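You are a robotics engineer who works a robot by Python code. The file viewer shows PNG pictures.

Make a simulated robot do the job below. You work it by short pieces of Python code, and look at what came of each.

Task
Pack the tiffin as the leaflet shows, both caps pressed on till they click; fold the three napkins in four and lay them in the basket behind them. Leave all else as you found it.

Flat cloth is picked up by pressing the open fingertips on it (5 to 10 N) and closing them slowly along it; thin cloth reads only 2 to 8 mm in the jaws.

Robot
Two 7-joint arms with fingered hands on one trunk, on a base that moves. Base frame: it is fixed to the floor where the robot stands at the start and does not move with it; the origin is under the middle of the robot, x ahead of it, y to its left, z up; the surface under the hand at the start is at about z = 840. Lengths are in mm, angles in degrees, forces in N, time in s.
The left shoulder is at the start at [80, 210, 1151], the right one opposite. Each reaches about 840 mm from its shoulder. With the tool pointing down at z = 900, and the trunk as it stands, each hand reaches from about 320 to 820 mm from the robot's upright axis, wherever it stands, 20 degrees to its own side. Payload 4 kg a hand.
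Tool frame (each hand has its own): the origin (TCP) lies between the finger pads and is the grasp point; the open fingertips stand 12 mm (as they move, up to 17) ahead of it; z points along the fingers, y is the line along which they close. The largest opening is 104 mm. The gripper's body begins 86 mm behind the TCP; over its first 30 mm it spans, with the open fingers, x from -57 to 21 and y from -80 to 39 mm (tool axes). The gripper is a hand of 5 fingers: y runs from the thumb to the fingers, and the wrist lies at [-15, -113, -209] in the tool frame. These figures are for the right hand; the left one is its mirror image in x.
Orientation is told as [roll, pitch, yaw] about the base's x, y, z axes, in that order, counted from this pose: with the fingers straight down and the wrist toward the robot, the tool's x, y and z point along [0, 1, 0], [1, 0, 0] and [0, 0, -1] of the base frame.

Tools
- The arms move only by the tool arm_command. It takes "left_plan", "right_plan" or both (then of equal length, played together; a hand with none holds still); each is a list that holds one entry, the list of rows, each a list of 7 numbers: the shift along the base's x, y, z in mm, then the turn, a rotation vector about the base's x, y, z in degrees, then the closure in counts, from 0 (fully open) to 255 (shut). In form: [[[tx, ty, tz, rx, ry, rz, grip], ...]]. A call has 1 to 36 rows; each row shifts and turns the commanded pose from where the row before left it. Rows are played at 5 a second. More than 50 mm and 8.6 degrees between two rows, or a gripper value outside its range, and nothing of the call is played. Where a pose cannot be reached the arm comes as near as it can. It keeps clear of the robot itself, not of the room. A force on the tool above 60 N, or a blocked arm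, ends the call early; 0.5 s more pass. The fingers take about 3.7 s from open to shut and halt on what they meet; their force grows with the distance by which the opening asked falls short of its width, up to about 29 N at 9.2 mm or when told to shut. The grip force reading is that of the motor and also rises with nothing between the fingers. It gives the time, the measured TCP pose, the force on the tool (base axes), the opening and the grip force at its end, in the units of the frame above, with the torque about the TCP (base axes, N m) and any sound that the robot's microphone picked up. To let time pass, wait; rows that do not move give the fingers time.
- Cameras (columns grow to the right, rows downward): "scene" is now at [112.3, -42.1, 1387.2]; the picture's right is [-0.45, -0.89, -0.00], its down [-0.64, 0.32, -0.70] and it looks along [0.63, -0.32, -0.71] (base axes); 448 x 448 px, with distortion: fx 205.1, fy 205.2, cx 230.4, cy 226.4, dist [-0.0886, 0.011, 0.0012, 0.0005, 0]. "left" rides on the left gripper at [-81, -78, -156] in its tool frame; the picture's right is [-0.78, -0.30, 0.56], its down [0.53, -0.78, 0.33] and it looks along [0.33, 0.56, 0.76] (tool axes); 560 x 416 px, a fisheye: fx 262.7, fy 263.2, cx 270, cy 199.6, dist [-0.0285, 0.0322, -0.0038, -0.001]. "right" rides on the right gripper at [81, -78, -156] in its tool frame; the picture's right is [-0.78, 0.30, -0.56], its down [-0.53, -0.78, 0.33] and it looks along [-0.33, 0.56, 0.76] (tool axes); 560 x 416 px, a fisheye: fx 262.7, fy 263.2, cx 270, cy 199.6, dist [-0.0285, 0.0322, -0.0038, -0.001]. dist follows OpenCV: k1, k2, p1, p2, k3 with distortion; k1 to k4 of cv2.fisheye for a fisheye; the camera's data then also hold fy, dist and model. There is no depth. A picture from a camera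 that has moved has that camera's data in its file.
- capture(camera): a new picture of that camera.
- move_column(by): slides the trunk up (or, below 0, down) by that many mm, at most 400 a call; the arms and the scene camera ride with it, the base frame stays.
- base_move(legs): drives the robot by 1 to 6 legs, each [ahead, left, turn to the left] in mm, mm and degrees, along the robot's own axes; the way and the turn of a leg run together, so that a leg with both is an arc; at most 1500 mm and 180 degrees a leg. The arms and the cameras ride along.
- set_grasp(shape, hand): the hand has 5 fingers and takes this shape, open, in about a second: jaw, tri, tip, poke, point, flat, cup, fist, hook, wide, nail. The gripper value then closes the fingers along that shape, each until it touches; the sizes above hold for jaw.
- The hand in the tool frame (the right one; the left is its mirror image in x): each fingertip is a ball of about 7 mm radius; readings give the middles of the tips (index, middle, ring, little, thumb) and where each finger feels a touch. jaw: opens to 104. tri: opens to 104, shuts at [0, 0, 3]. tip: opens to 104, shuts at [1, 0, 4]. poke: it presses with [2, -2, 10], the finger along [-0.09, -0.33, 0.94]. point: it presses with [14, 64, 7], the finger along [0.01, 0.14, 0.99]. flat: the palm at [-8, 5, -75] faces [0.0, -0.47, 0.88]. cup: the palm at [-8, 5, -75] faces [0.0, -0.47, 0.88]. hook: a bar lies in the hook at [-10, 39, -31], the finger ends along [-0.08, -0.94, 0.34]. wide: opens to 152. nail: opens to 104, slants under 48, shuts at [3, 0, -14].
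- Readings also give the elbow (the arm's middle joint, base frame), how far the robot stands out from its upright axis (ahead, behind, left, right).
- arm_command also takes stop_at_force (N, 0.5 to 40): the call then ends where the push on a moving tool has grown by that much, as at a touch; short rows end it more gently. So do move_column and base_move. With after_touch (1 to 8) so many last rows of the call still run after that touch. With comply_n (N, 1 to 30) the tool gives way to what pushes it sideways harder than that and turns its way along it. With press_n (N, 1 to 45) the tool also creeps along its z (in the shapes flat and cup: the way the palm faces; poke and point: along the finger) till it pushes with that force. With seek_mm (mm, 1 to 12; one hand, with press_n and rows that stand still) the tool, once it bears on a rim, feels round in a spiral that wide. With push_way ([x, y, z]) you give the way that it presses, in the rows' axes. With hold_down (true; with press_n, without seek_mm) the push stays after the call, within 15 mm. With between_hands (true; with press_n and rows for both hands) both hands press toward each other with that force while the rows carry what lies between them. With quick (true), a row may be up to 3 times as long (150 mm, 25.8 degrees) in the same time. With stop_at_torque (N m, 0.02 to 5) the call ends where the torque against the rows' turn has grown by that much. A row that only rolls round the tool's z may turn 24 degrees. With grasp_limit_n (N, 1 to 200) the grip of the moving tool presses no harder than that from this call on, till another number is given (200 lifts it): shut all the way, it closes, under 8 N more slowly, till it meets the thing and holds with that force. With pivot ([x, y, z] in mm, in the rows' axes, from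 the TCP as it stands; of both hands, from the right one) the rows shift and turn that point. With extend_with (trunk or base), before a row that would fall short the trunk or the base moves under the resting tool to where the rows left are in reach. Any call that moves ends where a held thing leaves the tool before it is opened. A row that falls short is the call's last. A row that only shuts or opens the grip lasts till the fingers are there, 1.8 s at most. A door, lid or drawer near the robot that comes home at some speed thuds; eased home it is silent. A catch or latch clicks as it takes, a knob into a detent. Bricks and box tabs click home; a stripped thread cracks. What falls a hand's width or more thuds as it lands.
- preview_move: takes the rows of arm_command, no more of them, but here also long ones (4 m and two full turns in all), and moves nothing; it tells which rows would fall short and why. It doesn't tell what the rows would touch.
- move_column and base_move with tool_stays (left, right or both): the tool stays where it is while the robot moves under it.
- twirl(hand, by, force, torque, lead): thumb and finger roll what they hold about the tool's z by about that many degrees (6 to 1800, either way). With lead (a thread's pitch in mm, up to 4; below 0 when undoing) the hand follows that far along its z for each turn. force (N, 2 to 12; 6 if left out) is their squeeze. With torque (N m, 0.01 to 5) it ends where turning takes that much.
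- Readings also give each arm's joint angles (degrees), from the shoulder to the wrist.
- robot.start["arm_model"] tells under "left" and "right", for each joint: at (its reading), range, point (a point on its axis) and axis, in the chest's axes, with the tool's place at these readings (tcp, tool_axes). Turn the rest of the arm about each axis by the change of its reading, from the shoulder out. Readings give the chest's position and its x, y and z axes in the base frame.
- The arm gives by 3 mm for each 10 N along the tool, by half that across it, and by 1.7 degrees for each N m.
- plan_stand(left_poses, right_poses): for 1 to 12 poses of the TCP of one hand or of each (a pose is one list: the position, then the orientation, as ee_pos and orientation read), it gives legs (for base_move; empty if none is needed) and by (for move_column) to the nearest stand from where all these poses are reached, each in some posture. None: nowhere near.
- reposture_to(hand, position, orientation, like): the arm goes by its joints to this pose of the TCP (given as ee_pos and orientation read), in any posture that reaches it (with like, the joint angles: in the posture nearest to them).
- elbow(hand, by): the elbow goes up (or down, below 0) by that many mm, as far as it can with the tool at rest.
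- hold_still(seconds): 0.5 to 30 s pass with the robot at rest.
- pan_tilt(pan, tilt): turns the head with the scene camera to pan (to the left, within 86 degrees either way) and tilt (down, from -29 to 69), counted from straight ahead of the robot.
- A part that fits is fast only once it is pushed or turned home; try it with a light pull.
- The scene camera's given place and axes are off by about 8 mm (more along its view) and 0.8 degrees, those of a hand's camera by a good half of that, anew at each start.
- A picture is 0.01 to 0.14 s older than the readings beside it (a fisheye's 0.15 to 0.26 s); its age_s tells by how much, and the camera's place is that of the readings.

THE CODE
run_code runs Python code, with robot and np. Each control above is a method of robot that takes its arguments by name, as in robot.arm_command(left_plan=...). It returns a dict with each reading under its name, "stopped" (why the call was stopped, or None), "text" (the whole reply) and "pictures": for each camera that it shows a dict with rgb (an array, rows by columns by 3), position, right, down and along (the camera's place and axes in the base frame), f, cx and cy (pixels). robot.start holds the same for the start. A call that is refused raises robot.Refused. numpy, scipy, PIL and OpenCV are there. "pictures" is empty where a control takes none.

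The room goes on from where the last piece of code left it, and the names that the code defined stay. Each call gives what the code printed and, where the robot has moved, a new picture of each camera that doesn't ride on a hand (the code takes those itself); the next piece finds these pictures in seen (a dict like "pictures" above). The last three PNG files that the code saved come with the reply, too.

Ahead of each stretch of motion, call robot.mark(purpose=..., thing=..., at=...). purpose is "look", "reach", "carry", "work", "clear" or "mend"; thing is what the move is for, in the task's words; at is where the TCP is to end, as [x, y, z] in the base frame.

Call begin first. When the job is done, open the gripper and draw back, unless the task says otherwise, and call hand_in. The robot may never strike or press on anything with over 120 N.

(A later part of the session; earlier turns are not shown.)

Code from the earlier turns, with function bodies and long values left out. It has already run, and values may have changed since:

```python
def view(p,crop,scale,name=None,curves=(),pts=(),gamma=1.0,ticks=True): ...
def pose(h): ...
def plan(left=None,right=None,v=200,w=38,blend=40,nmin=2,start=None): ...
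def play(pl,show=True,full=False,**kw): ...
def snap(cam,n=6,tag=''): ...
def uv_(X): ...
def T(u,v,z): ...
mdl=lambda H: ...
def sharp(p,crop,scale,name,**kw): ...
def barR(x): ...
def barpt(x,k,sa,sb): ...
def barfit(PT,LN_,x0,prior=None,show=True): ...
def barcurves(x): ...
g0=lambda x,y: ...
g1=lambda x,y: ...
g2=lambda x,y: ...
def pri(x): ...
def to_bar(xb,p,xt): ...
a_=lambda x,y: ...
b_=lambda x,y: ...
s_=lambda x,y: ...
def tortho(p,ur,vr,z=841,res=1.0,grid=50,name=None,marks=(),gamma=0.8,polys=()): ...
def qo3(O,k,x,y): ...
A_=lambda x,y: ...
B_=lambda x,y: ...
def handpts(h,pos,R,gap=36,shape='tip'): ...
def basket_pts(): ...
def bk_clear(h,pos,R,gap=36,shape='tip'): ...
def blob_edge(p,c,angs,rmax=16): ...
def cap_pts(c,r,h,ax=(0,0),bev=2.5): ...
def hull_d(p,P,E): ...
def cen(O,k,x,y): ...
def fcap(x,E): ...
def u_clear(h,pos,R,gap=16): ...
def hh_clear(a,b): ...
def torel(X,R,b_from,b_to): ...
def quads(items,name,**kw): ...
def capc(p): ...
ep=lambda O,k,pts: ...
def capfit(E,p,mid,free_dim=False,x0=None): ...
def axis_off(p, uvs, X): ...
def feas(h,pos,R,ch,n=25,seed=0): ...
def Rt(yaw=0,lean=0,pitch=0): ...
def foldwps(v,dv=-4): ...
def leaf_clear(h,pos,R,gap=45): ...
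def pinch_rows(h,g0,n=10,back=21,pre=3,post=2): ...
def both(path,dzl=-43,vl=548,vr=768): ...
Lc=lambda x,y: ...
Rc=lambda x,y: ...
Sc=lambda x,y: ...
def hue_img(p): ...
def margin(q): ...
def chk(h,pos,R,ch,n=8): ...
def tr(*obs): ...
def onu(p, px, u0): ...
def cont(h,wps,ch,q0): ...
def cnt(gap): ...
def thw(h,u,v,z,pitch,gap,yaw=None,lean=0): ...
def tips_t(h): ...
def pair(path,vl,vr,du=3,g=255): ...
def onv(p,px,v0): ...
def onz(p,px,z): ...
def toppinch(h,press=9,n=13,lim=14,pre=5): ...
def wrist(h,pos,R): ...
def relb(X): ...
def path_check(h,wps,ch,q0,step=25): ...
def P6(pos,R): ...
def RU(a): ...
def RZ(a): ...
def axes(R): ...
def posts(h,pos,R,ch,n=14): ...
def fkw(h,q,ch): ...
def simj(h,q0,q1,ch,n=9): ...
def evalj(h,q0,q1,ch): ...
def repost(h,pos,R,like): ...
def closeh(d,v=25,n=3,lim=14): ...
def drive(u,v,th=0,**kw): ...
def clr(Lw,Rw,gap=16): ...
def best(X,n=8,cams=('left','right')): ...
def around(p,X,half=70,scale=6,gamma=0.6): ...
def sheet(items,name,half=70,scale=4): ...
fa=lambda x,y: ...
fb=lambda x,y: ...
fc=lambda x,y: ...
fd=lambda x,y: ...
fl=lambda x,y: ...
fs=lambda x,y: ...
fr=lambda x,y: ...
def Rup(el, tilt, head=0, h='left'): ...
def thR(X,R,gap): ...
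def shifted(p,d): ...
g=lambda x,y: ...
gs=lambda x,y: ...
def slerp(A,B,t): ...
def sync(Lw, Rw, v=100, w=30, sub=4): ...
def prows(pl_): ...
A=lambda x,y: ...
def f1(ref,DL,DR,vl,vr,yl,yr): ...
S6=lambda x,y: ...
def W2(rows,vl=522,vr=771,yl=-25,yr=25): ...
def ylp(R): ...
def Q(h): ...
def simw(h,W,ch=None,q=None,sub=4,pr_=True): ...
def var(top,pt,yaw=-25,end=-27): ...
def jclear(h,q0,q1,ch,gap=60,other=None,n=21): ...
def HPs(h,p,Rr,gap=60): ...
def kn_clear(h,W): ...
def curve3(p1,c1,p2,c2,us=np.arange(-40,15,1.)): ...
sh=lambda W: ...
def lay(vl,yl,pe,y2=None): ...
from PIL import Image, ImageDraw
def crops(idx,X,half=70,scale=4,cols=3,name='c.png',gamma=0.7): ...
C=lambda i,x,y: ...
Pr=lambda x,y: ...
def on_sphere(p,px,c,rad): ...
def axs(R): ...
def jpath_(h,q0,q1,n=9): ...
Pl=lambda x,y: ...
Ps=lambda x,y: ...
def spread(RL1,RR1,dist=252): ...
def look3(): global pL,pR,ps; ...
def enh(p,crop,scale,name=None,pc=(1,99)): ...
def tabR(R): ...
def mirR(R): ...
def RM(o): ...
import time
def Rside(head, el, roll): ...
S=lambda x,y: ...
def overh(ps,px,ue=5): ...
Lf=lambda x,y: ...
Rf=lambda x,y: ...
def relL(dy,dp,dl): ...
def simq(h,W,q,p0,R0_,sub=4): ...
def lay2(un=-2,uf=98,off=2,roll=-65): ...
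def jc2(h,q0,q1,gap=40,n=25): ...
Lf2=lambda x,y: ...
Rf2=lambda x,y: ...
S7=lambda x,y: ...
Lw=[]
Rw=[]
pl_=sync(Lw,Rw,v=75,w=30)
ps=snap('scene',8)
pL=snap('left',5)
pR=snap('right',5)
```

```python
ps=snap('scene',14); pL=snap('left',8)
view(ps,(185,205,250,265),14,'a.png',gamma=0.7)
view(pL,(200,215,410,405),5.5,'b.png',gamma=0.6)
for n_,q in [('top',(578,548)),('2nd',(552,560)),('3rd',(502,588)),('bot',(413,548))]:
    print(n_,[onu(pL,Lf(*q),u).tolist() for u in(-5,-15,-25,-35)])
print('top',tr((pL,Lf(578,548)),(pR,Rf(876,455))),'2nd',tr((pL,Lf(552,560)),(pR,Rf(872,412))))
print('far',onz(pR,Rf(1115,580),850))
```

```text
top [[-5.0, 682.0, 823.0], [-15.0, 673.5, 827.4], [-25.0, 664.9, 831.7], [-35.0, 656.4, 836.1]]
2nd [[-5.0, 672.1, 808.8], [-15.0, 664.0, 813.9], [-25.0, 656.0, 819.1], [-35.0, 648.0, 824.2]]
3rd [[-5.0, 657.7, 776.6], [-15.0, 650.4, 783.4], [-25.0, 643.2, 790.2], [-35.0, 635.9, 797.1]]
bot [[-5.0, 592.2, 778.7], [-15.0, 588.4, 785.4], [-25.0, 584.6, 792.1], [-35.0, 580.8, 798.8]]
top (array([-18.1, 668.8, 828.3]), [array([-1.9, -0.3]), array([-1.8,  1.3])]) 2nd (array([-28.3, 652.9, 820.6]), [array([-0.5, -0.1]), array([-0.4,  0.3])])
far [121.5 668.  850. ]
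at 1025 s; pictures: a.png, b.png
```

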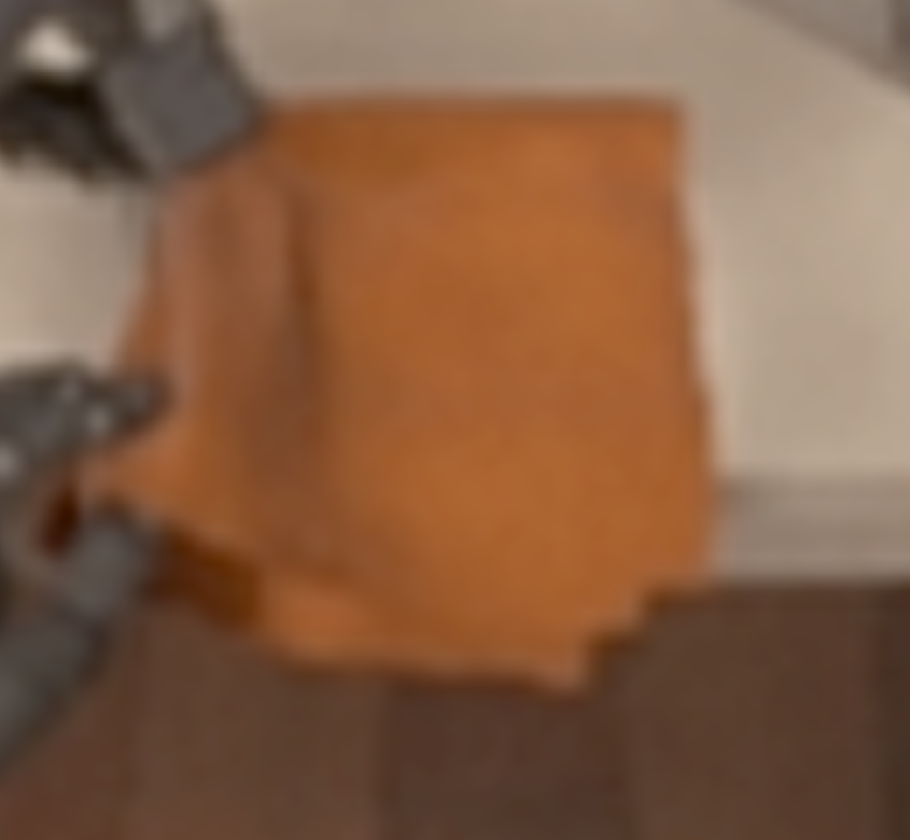

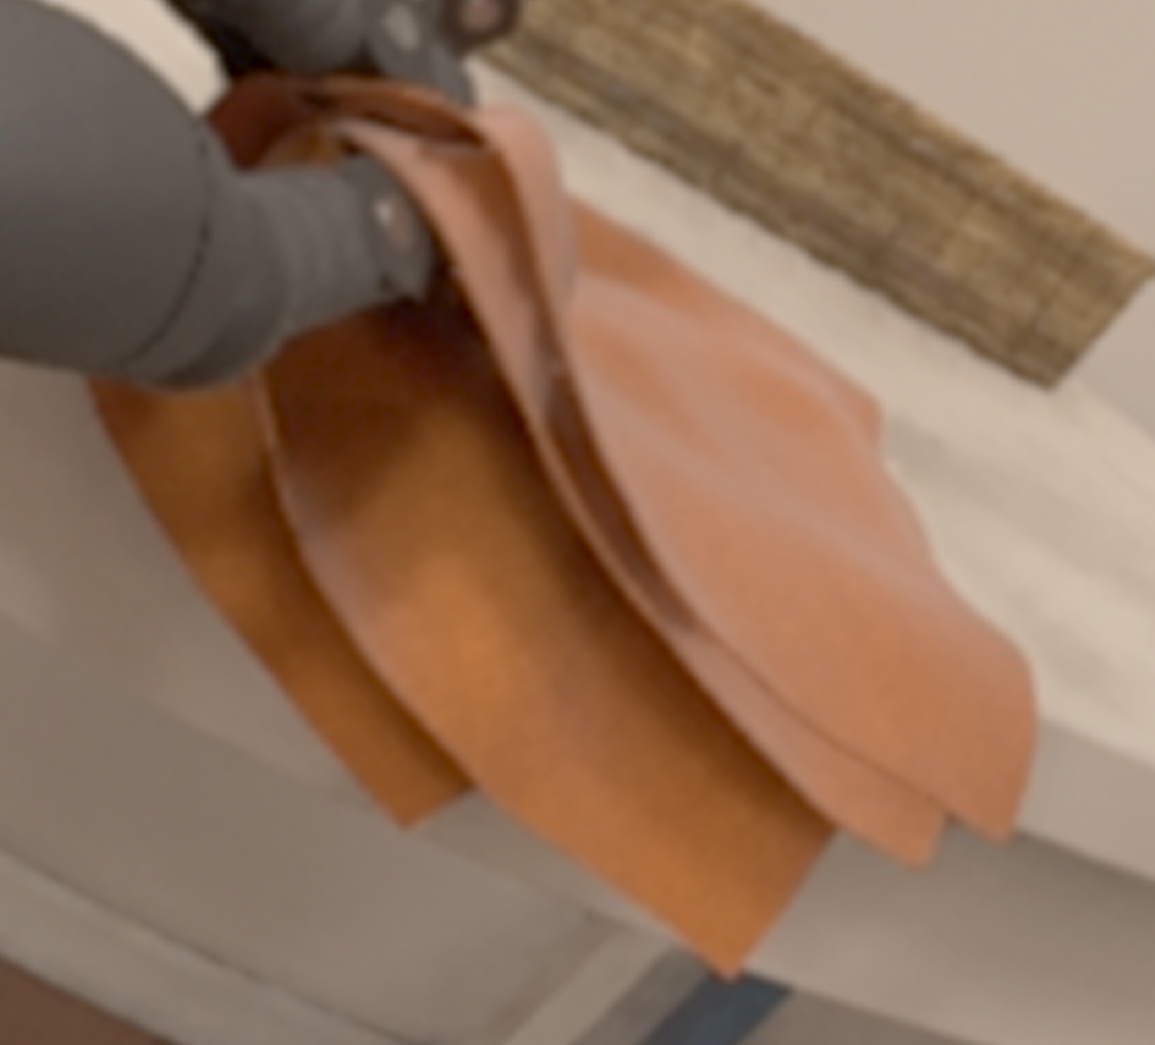

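```python
Lw=[];Rw=[]
for u,v,z,t,o in [(2,580,925,0.65,-5),(12,640,985,0.28,-11),(22,700,1013,0.05,-16)]:
    Lw.append((T(u,v,z),RU(-65*t)@Rt(-19,0,50+5*t),255))
    Rw.append((T(u+98,v+o,z+1),Rt(90-o*0.5,-17,0.5-20.5*t),255))
_=simw('left',Lw);_=simw('right',Rw); print([hh_clear(a[:2],b[:2]) for a,b in zip(Lw,Rw)])
pl_=sync(Lw,Rw,v=90,w=32)
if prows(pl_):
    robot.mark(purpose='mend',thing='orange napkin: lay the second fold again',at=[float(x) for x in Rw[-1][0]])
    r=play(pl_,full=True)
time.sleep(1.0)
ps=snap('scene',8); pL=snap('left',5); pR=snap('right',5)
view(ps,(170,140,310,270),7,'a.png',gamma=0.8)
Image.fromarray(np.hstack([view(pL,(230,200,420,416),4,gamma=0.6),view(pR,(50,90,320,306),4,gamma=0.6)])).save('b.png')
```

```text
left [  2. 580. 925.] [  81.   29. -128.   92.   72.   42.   -6.] err 0.0 margin 19.0
left [ 12. 640. 985.] [  82.   11. -116.  106.  121.   19.  -96.] err 0.0 margin 25.0
left [  22.  700. 1013.] [  24.   22.  -73.  106.  139.   43. -121.] err 0.0 margin 25.0
right [100. 575. 926.] [ -0.  81. -87.  47.  91. -59. -56.] err 0.0 margin 43.0
right [110. 629. 986.] [ 12.  83. -80.  53.  98. -64. -66.] err 0.0 margin 41.0
right [ 120.  684. 1014.] [ 19.  83. -75.  52. 104. -70. -76.] err 0.0 margin 41.0
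[48, 51, 53]
every row is in reach
  > left joints allow a turn about the tool's z of: [100.0, -290.0]
  > right joints allow a turn about the tool's z of: [220.0, -40.0]
left pos [335.3, -581.5, 1012.1] ori [-5.0, -51.2, -28.6] F [-1.3, 4.9, 2.7] T [0.21, 0.45, -0.39] gap 0.0 gf 13.9
   tips [[-9.0, 1.9, 3.8], [5.7, 3.8, 4.9], [25.0, -3.8, -65.7], [36.9, -6.0, -70.1], [0.3, -9.7, 4.2]] 
    q [27.8, 24.0, -78.5, 106.5, 139.1, 44.3, -117.6] elbow [68.0, -175.0, 936.0]
right pos [434.1, -588.3, 1013.7] ori [-16.6, 1.0, 84.7] F [0.2, 3.4, -0.2] T [-0.5, 0.07, 0.25] gap 2.4 gf 14.3
   tips [[8.4, 7.8, 3.0], [-8.5, 8.7, 3.4], [-24.9, -4.9, -65.0], [-37.3, -6.2, -70.4], [1.5, -1.6, 0.5]] 
    q [18.6, 84.7, -76.4, 52.5, 105.5, -69.8, -75.0] elbow [101.0, -806.0, 1179.0]
t 1028.7 base [-168.8, -409.0, -13.6] chest [-166.1, -408.8, 1211.7]
at 1029 s; pictures: scene, a.png, b.png
```

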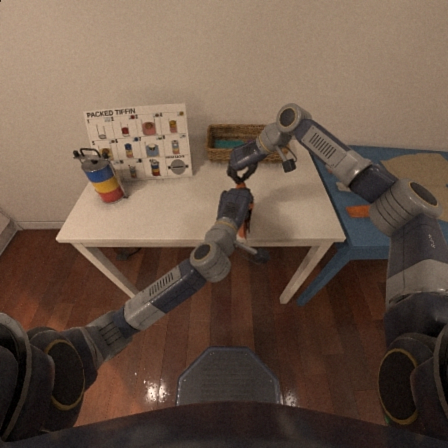

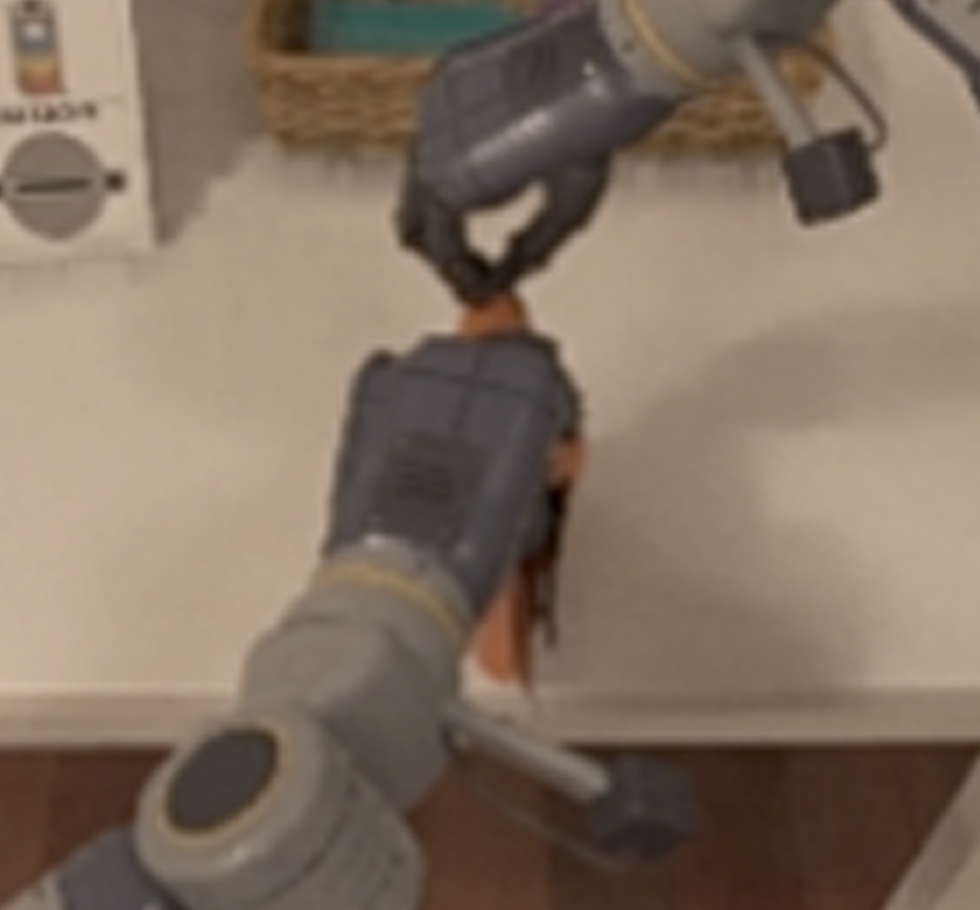

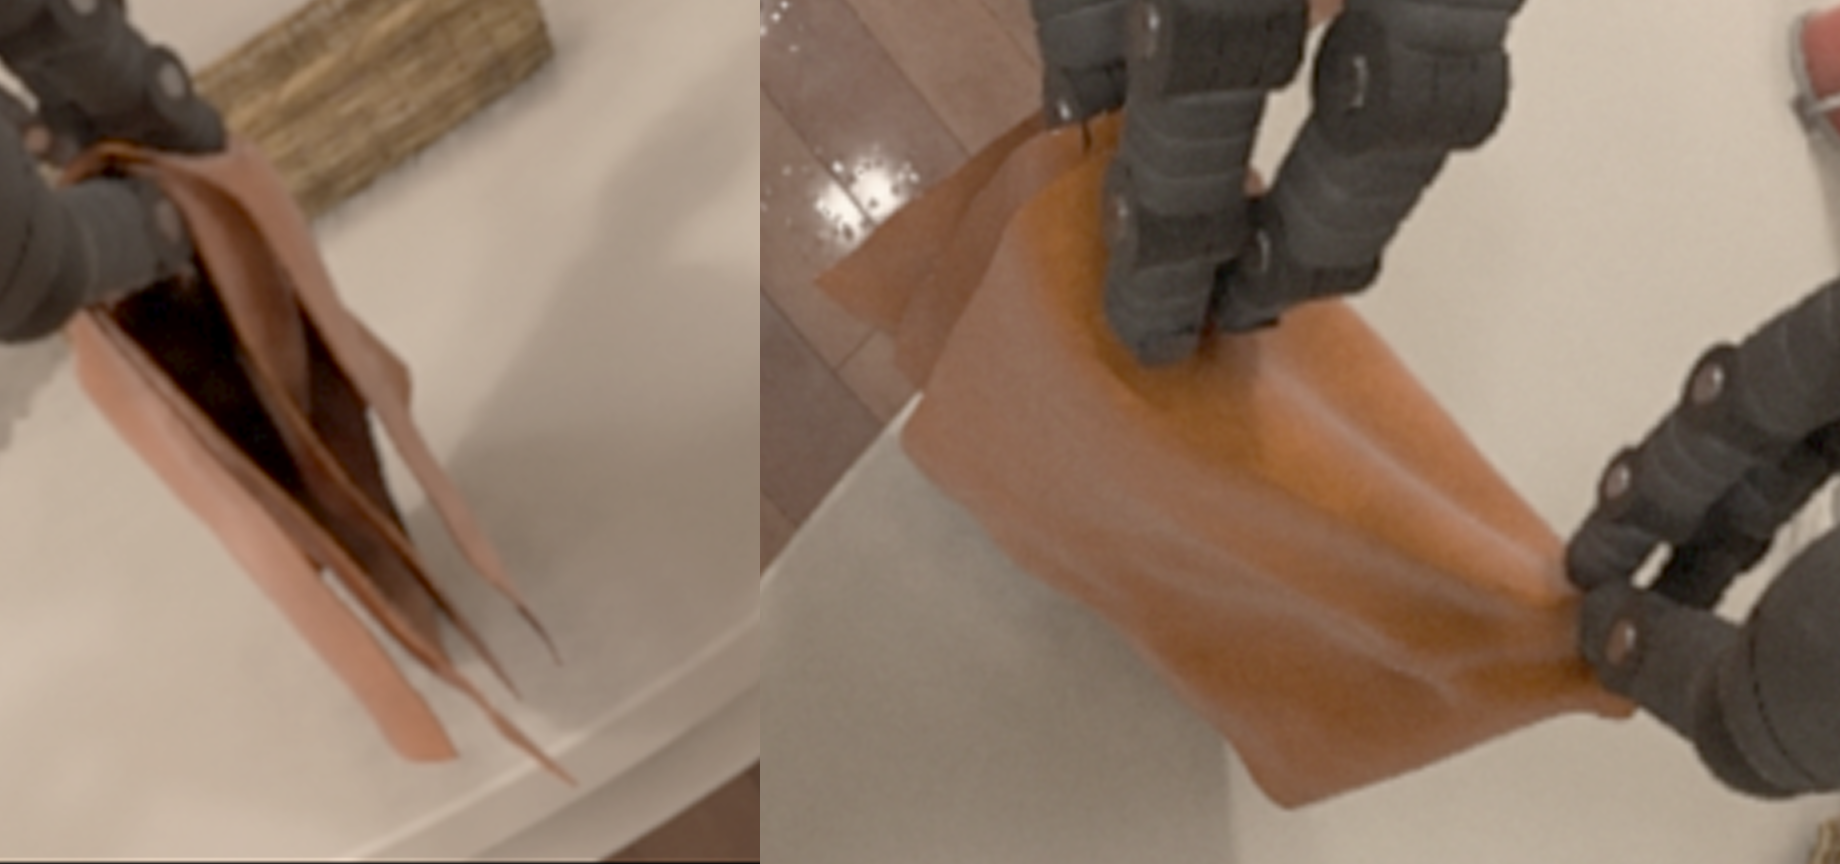

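```python
L4=lambda x,y:(230+x/4,200+y/4); R4=lambda x,y:(50+(x-760)/4,90+y/4)
print('top',tr((pL,L4(562,665)),(pR,R4(902,440))),tr((pL,L4(562,665)),(pR,R4(902,440)),(ps,S7(553,648))))
print('2nd',tr((pL,L4(522,700)),(pR,R4(893,368))))
print('3rd',tr((pL,L4(577,785)),(pR,R4(815,282))),tr((pL,L4(577,785)),(pR,R4(815,282)),(ps,S7(532,715))))
print('bot',tr((pL,L4(458,758)),(ps,S7(500,682))),[onz(pL,L4(458,758),z).tolist() for z in(855,865,875,885)])
print('far',tr((pR,R4(1290,808)),(pL,L4(410,375))))
print(np.round(uv_(pL['position'])))
```

```text
top (array([ 10.5, 714.4, 862.6]), [array([-1.9,  0.5]), array([-1.4,  1. ])]) (array([ 11.1, 715.5, 867.2]), [array([-2.8, -3.2]), array([-1. ,  1.5]), array([-0.3,  1.2])])
2nd (array([ -3.4, 704.8, 873.5]), [array([-0.7,  0.2]), array([-0.5,  0.4])])
3rd (array([-33. , 706.4, 874.2]), [array([-1.4,  0.4]), array([-0.9,  0.6])]) (array([-31.9, 705.6, 875.6]), [array([-3.5, -0.9]), array([0.5, 0.5]), array([0.6, 0.8])])
bot (array([-10.8, 688.8, 875.6]), [array([ 0.1, -0.8]), array([-0.1,  0.2])]) [[7.0, 684.7, 855.0], [-2.0, 686.5, 865.0], [-11.0, 688.4, 875.0], [-20.0, 690.2, 885.0]]
far (array([155.4, 719.8, 875.4]), [array([-1.3,  1.1]), array([-1.4,  0.3])])
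[-169.  721. 1050.]
at 1029 s; pictures: none, as the robot has not moved
```

```python
RLn=lambda roll,p=52,yaw=-17:RZ(12)@RU(roll)@Rt(yaw-10,0,p)
Lw=[(T(25,700,1008),RLn(-25,51),255),(T(27,699,1003),RLn(-48,52),255)]
Rw=[(T(122,684,1012),Rt(100,-17,1),255),(T(124,685,1008),Rt(102,-17,3),255)]
_=simw('left',Lw);_=simw('right',Rw); print([hh_clear(a[:2],b[:2]) for a,b in zip(Lw,Rw)])
pl_=sync(Lw,Rw,v=60,w=32)
if prows(pl_): r=play(pl_,full=True)
time.sleep(0.7)
ps=snap('scene',8); pL=snap('left',5); pR=snap('right',5)
view(ps,(170,140,310,270),7,'a.png',gamma=0.8)
Image.fromarray(np.hstack([view(pL,(170,200,400,416),4,gamma=0.6),view(pR,(50,90,300,306),4,gamma=0.6)])).save('b.png')
```

```text
left [  25.  700. 1008.] [ 25.  12. -71.  98. 102.  35. -75.] err 0.0 margin 49.0
left [  27.  699. 1003.] [ 22.  14. -74.  87.  77.  47. -28.] err 0.0 margin 60.0
right [ 122.  684. 1012.] [ 18.  83. -75.  49. 107. -71. -80.] err 0.0 margin 41.0
right [ 124.  685. 1008.] [ 18.  82. -73.  47. 109. -72. -85.] err 0.0 margin 42.0
[50, 52]
every row is in reach
  > left joints allow a turn about the tool's z of: [190.0, -110.0]
  > right joints allow a turn about the tool's z of: [50.0, -40.0]
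left pos [341.1, -583.2, 1003.4] ori [-77.9, -47.3, 34.9] F [-0.9, 5.2, 2.7] T [0.43, 0.66, -0.54] gap 0.0 gf 14.3
   tips [[-9.0, 1.9, 3.8], [5.7, 3.8, 4.9], [25.0, -3.8, -65.7], [36.9, -6.0, -70.1], [0.3, -9.7, 4.2]] 
    q [23.1, 14.0, -75.8, 86.9, 77.6, 48.2, -27.7] elbow [22.0, -192.0, 919.0]
right pos [438.9, -591.8, 1008.0] ori [-17.4, -3.1, 88.9] F [-0.3, 2.7, 2.3] T [-0.69, 0.05, 0.19] gap 2.4 gf 13.6
   tips [[9.2, 7.3, 4.3], [-8.5, 8.7, 3.4], [-24.9, -4.9, -65.0], [-37.3, -6.2, -70.4], [1.5, -1.6, 0.5]] 
    q [18.1, 82.2, -73.0, 47.6, 108.6, -72.3, -84.3] elbow [101.0, -803.0, 1165.0]
t 1031.7 base [-168.8, -409.0, -13.6] chest [-166.2, -409.0, 1211.5]
at 1033 s; pictures: scene, a.png, b.png
```

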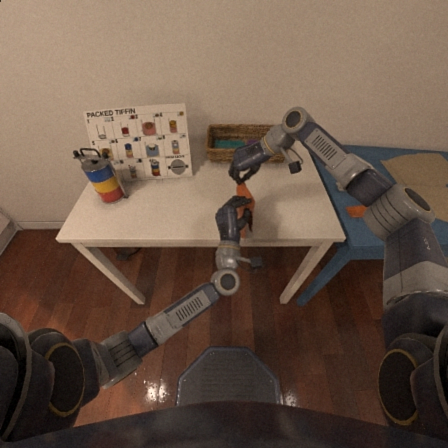

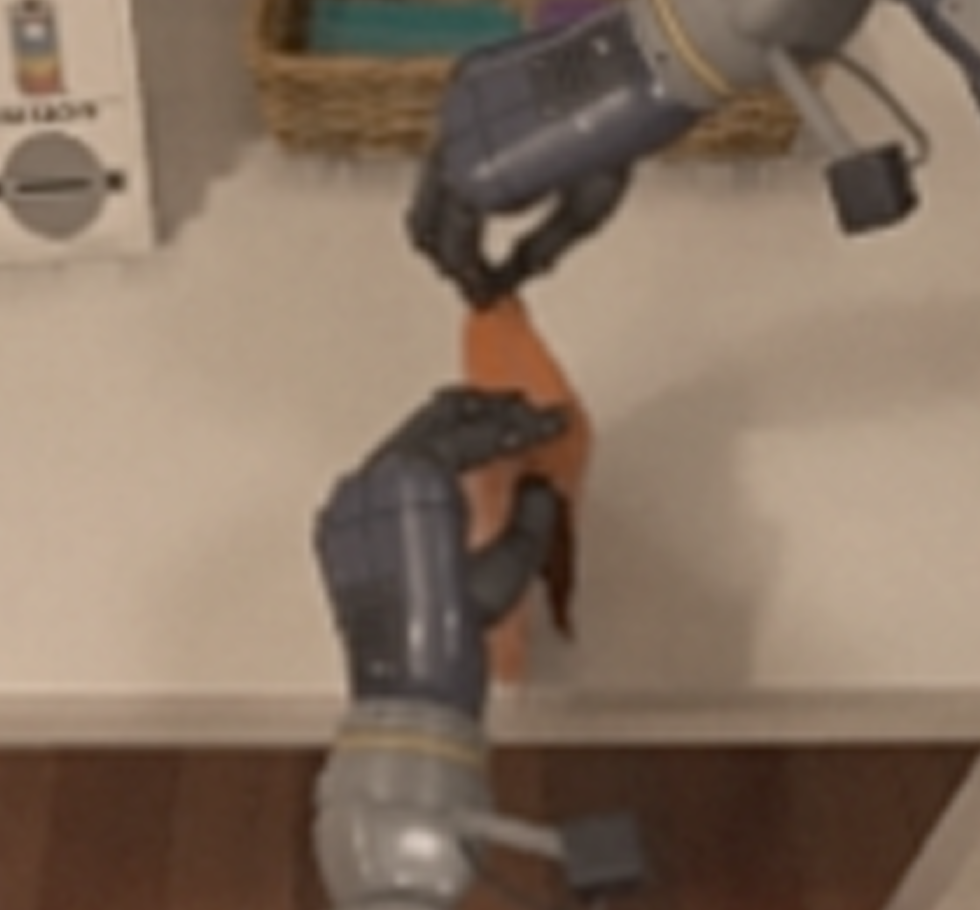

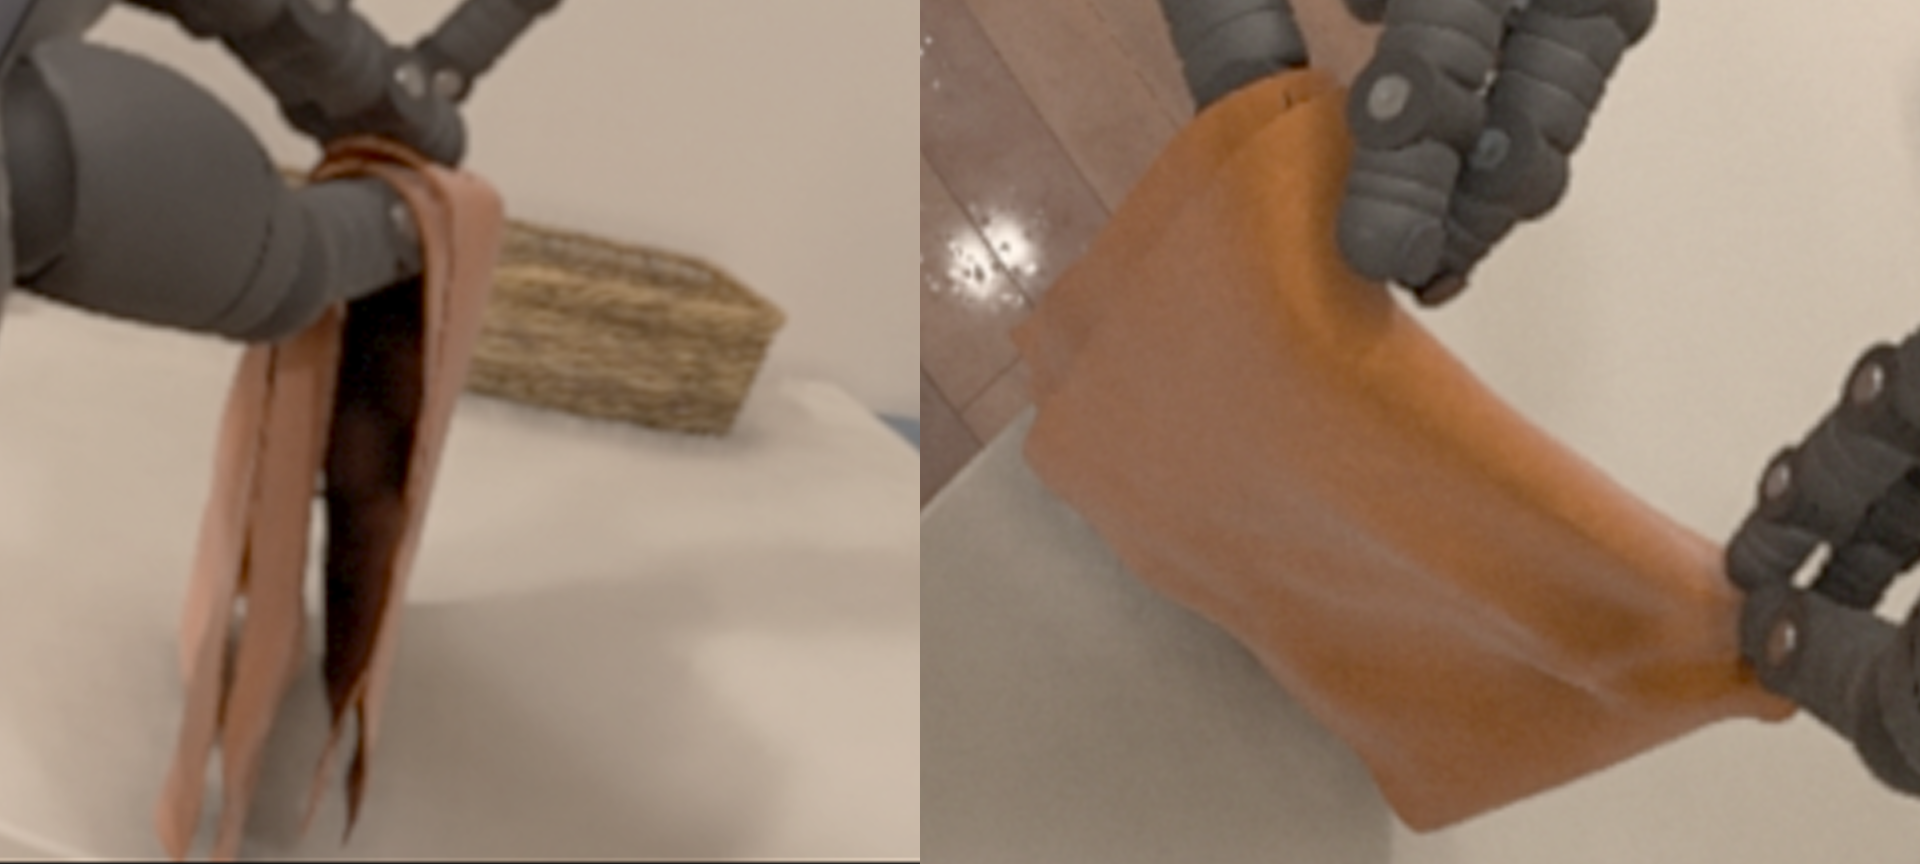

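```python
L4=lambda x,y:(170+x/4,200+y/4); R4=lambda x,y:(50+(x-920)/4,90+y/4)
print('top',tr((pL,L4(345,845)),(pR,R4(1025,458)),(ps,S7(572,640))))
print('2nd',tr((pL,L4(305,843)),(pR,R4(1030,402))))
print('3rd',tr((pR,R4(1010,335)),(ps,S7(522,702))),tr((pR,R4(1010,335)),(pL,L4(228,890))))
print('bot',tr((pL,L4(178,868)),(ps,S7(497,685))))
print('far',onu(pR,R4(1420,833),155),onz(pR,R4(1420,833),868))
view(ps,(225,205,265,250),20,'a.png',gamma=0.8);
```

```text
top (array([ 16.6, 725.4, 864. ]), [array([ 1.7, -5.1]), array([-0.1,  1.7]), array([-0.4,  1.6])])
2nd (array([  5.9, 715.9, 865.4]), [array([-1.3, -0.8]), array([-1.1,  0.6])])
3rd (array([-10. , 703.2, 856.1]), [array([ 2. , -0.5]), array([0.6, 0.3])]) (array([-10.3, 706. , 860.6]), [array([ 0.5, -0.3]), array([0.7, 0.5])])
bot (array([ 14.9, 691.5, 836.8]), [array([-0.8,  0.3]), array([ 0.2, -0.1])])
far [155.  720.9 877. ] [159.8 718.4 868. ]
at 1033 s; pictures: a.png
```

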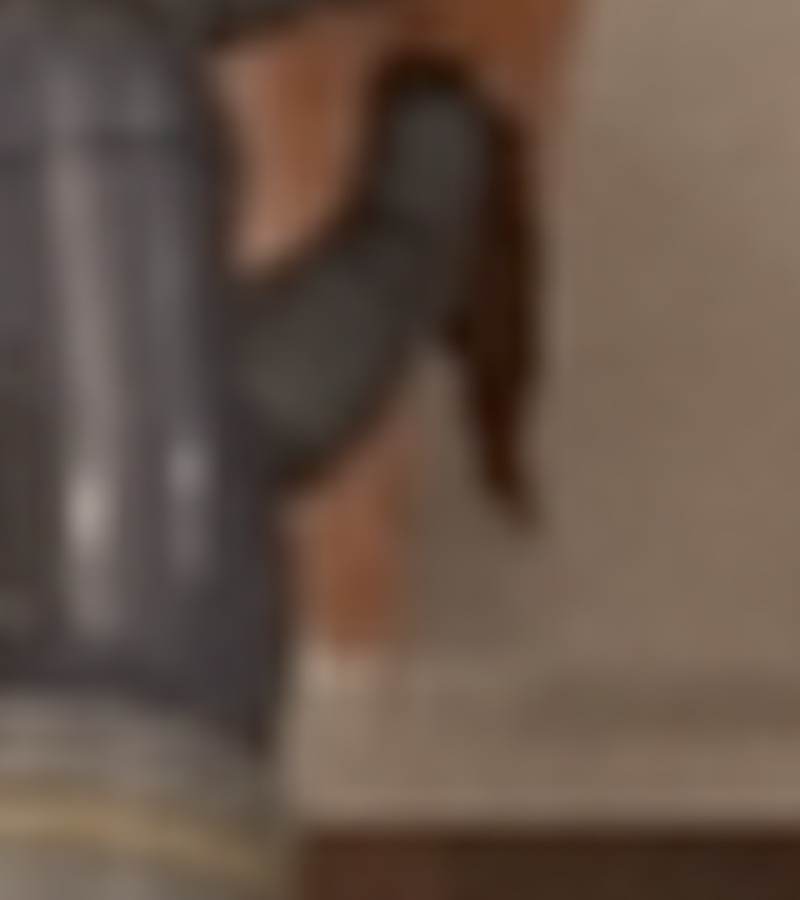

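```python
Lw=[];Rw=[]
for u,v,z,t in [(25,687,990,0.06),(17,651,967,0.28),(4,597,917,0.62),(-5,556,877,0.9),(-9,541,868,1.0)]:
    Lw.append((T(u,v,z),RLn(-48-17*t,52+3*t),255))
    Rw.append((T(u+97,v-14-8*t,z+5-5*t),Rt(102-2*t,-17,3-23*t),255))
_=simw('left',Lw);_=simw('right',Rw); print(kn_clear('left',Lw),[hh_clear(a[:2],b[:2]) for a,b in zip(Lw,Rw)])
pl_=sync(Lw,Rw,v=75,w=30)
if prows(pl_):
    robot.mark(purpose='work',thing='orange napkin: second fold',at=[float(x) for x in Rw[-1][0]])
    r=play(pl_,full=True)
ps=snap('scene',8); pL=snap('left',5); pR=snap('right',5)
tortho(ps,(-70,200),(440,780),z=848,res=0.4,name='a.png');
Image.fromarray(np.hstack([view(pL,(0,0,560,416),1.5,gamma=0.7),view(pR,(0,0,560,416),1.5,gamma=0.7)])).save('b.png')
view(pL,(200,215,410,405),5.5,'c.png',gamma=0.6);
```

```text
left [ 25. 687. 990.] [ 29.  12. -79.  85.  72.  47. -22.] err 0.0 margin 62.0
left [ 17. 651. 967.] [  60.    6. -102.   84.   56.   46.   -5.] err 0.0 margin 45.0
left [  4. 597. 917.] [  67.   17. -118.   75.   62.   62.    9.] err 0.0 margin 29.0
left [ -5. 556. 877.] [  68.   18. -121.   65.   61.   72.   23.] err 0.0 margin 26.0
left [ -9. 541. 868.] [  69.   19. -122.   63.   61.   74.   27.] err 0.0 margin 25.0
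right [122. 673. 995.] [ 16.  81. -74.  47. 107. -71. -83.] err 0.0 margin 43.0
right [114. 635. 971.] [ 11.  81. -79.  48. 103. -66. -77.] err 0.0 margin 43.0
right [101. 578. 919.] [  0.  80. -85.  44.  96. -60. -69.] err 0.0 margin 42.0
right [ 92. 535. 878.] [-12.  78. -89.  33.  92. -58. -66.] err 0.0 margin 31.0
right [ 88. 519. 868.] [-17.  78. -90.  28.  92. -58. -65.] err 0.0 margin 26.0
[np.float64(124.9), np.float64(98.4), np.float64(46.8), np.float64(26.8), np.float64(27.7)] [52, 52, 52, 53, 54]
every row is in reach
  > left joints allow a turn about the tool's z of: [360.0, -110.0]
  > right joints allow a turn about the tool's z of: [130.0, -10.0]
left pos [342.7, -419.9, 868.1] ori [-96.3, -35.6, 49.5] F [-1.1, 4.9, 1.9] T [0.4, 0.6, -0.33] gap 0.0 gf 13.4
   tips [[-9.0, 1.9, 3.8], [5.7, 3.8, 4.9], [25.0, -3.8, -65.7], [36.9, -6.0, -70.1], [0.3, -9.7, 4.2]] 
    q [68.7, 19.6, -123.2, 63.2, 62.6, 75.0, 26.1] elbow [8.0, -122.0, 934.0]
right pos [442.5, -421.4, 867.9] ori [-16.8, 19.8, 86.7] F [-1.6, 0.8, 0.6] T [-0.46, -0.18, 0.32] gap 2.4 gf 13.8
   tips [[9.2, 7.3, 4.3], [-8.5, 8.7, 3.4], [-24.9, -4.9, -65.0], [-37.3, -6.2, -70.4], [1.5, -1.6, 0.5]] 
    q [-17.2, 78.1, -89.3, 28.6, 91.2, -58.3, -65.0] elbow [153.0, -633.0, 1151.0]
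t 1037.0 base [-168.8, -409.0, -13.6] chest [-166.1, -407.6, 1212.6]
at 1037 s; pictures: scene, a.png, b.png, c.png
```

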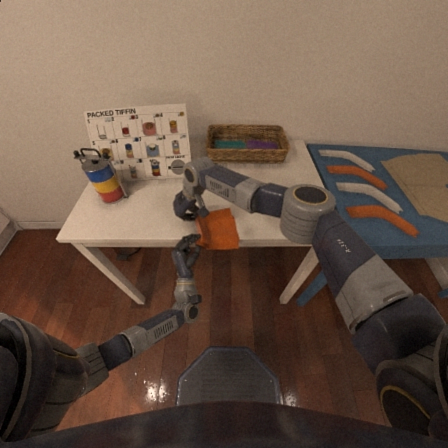

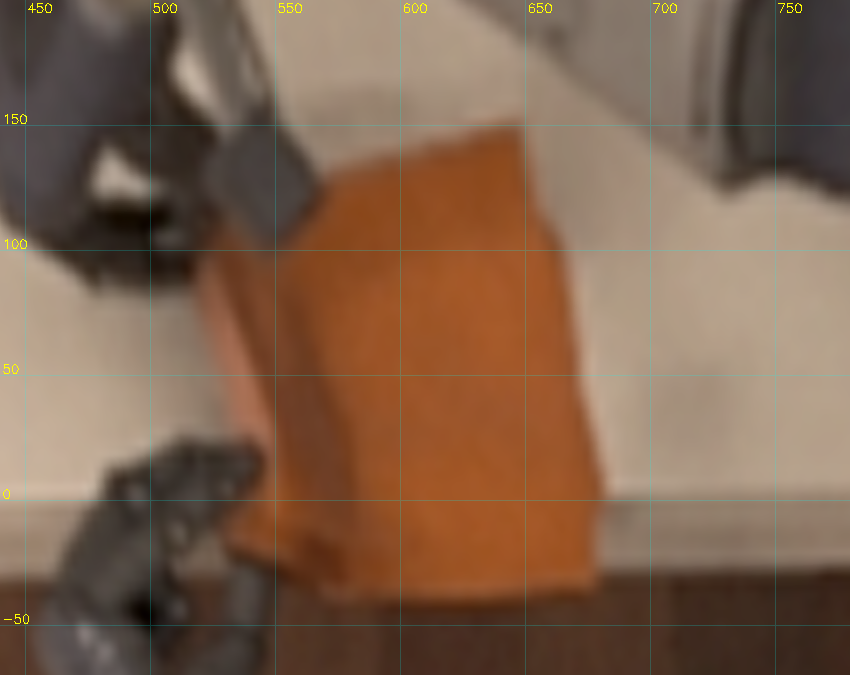

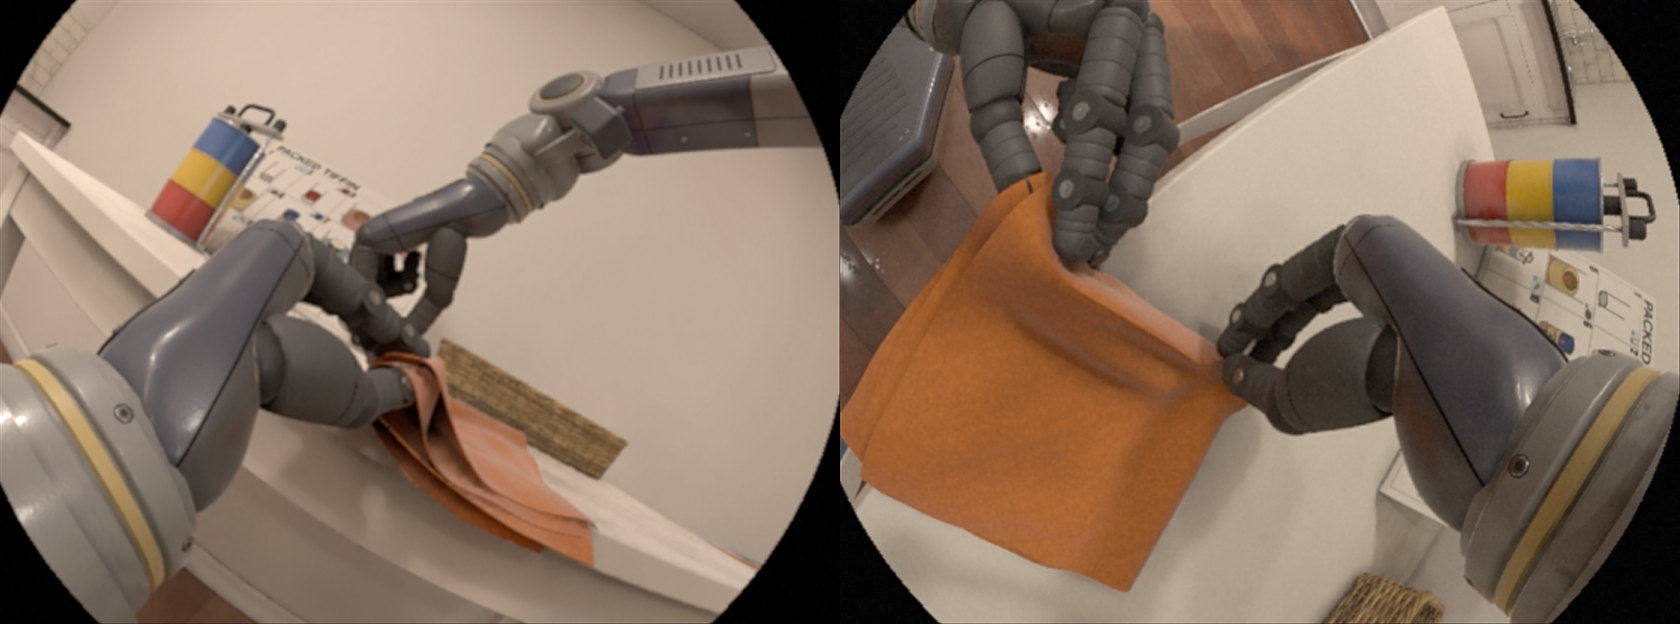

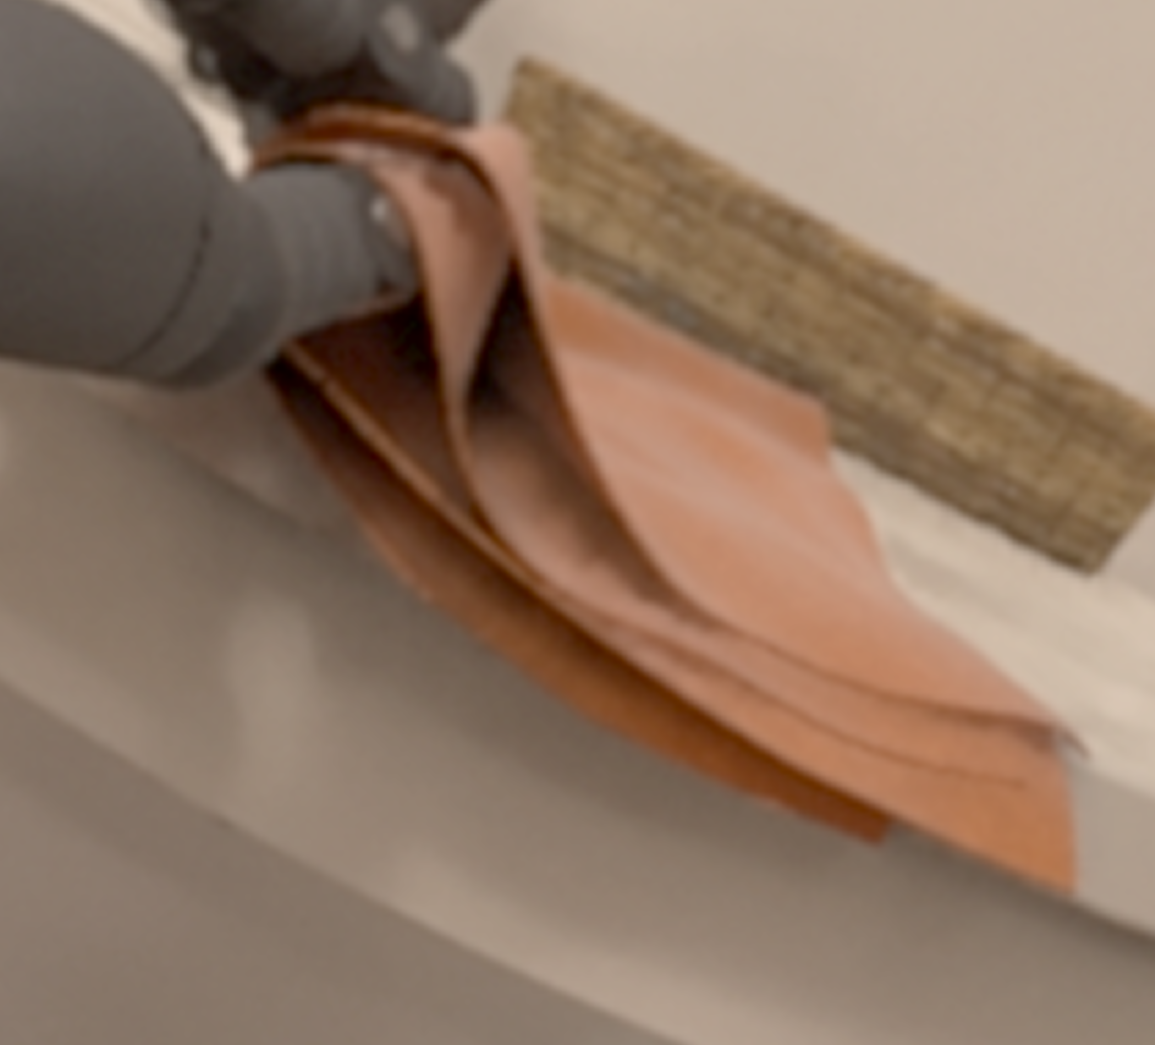

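```python
Lc=lambda x,y:(200+x/5.5,215+y/5.5)
ps=snap('scene',14); pR=snap('right',8)
print('top',tr((pL,Lc(1090,755)),(pR,Rf(861,478))),'2nd',tr((pL,Lc(1030,785)),(pR,Rf(862,455))),'3rd',tr((pL,Lc(1075,893)),(pR,Rf(838,428))))
print('bot',[onu(pL,Lc(880,842),u).tolist() for u in(-2,-10,-18,-26)])
print('far',onz(pR,Rf(1127,591),853))
view(ps,(185,200,250,260),14,'a.png',gamma=0.7); view(pR,(0,90,300,410),3.5,'b.png',gamma=0.7);
```

```text
top (array([ -1.5, 684.5, 840.2]), [array([0.1, 0. ]), array([ 0.1, -0. ])]) 2nd (array([ -6.1, 676.8, 833.5]), [array([1.7, 0.1]), array([ 1.6, -1. ])]) 3rd (array([-22.6, 682.3, 824.5]), [array([-0.8, -0. ]), array([-0.8,  0.4])])
bot [[-2.0, 661.2, 814.3], [-10.0, 657.2, 816.7], [-18.0, 653.2, 819.0], [-26.0, 649.2, 821.4]]
far [146.4 654.1 853. ]
at 1037 s; pictures: a.png, b.png
```

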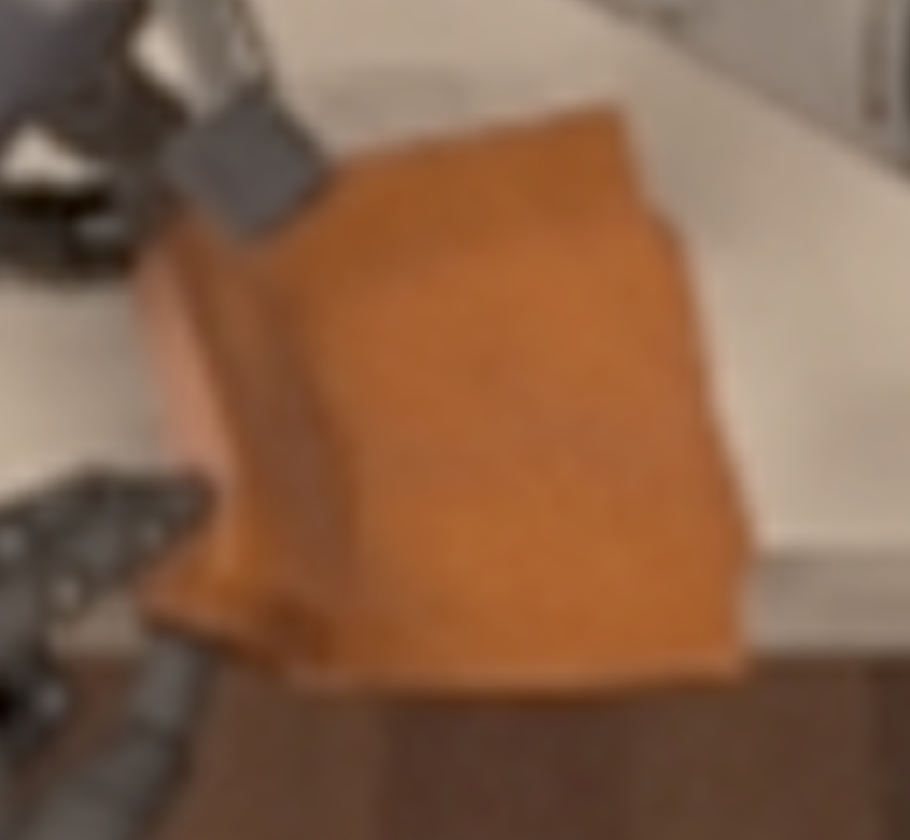

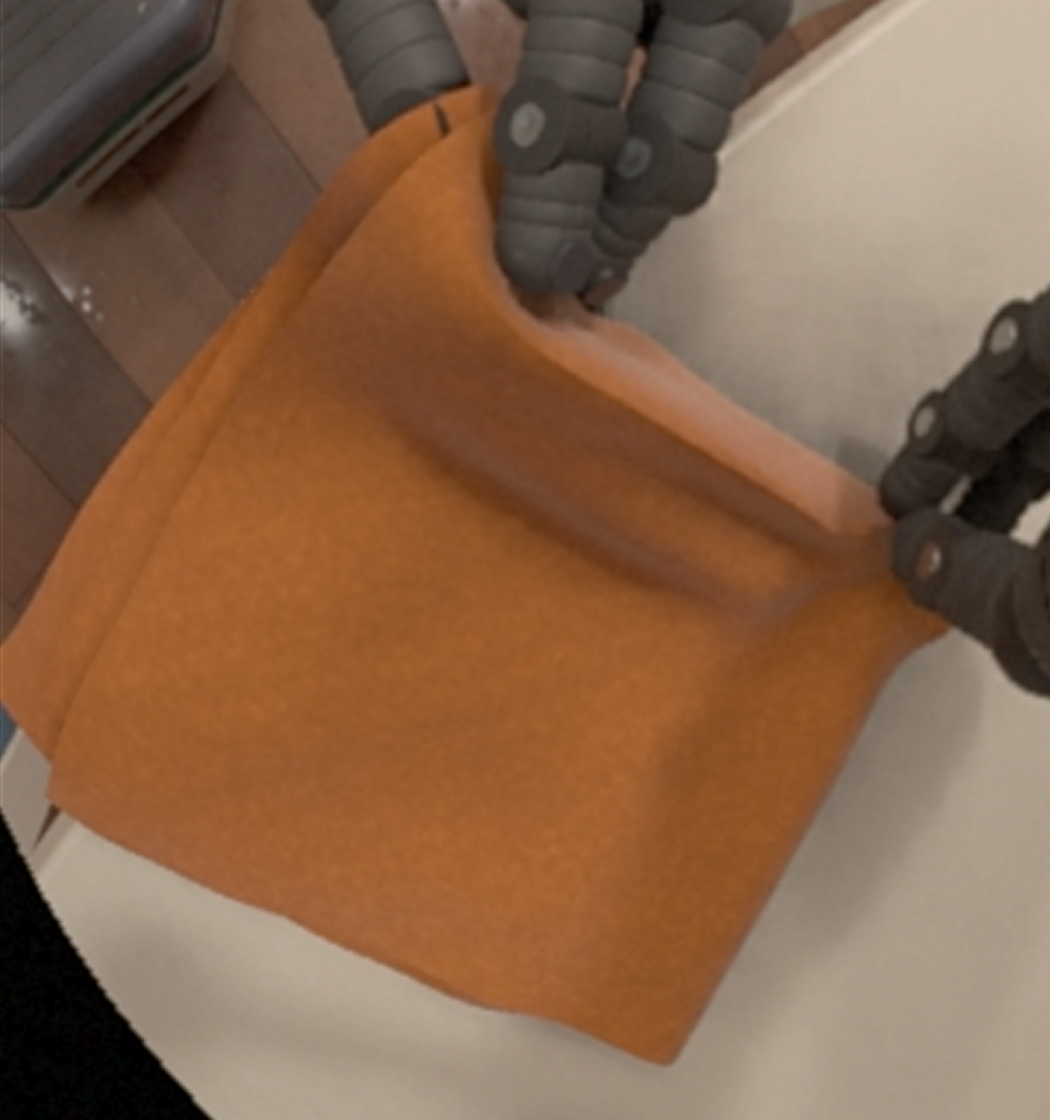

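```python
th=tips_t('left')[4]; print(np.round(th))
def thc(X,R): return (np.array(X)-R@np.array([0.3,-9.7,4.2]),R,255)
Lw=[thc(T(th[0]-1,th[1]-7,th[2]-1),RLn(-83,56)),thc(T(th[0]-1,th[1]-15,th[2]-2),RLn(-102,57))]
_=simw('left',Lw); print(kn_clear('left',Lw),[hh_clear(a[:2],pose('right')) for a in Lw])
for w in Lw:
    X,rr=HPs('left',w[0],w[1],0)[:2]; U=np.array([uv_(x) for x in X]); print(round((np.hypot(np.maximum(3-U[:,0],0),np.maximum(U[:,2]-841,0))-rr).min(),1))
pl_=plan(Lw,None,v=30,w=25); ok=prows(pl_)
```

```text
[ -9. 550. 863.]
left [-10. 532. 864.] [ 50.  11. -99.  52.  59.  82.  45.] err 0.0 margin 33.0
left [-11. 524. 859.] [ 18.  14. -78.  44.  76.  92.  61.] err 0.0 margin 23.0
[np.float64(27.3), np.float64(25.1)] [56, 56]
18.1
14.9
every row is in reach
at 1037 s; pictures: scene
```

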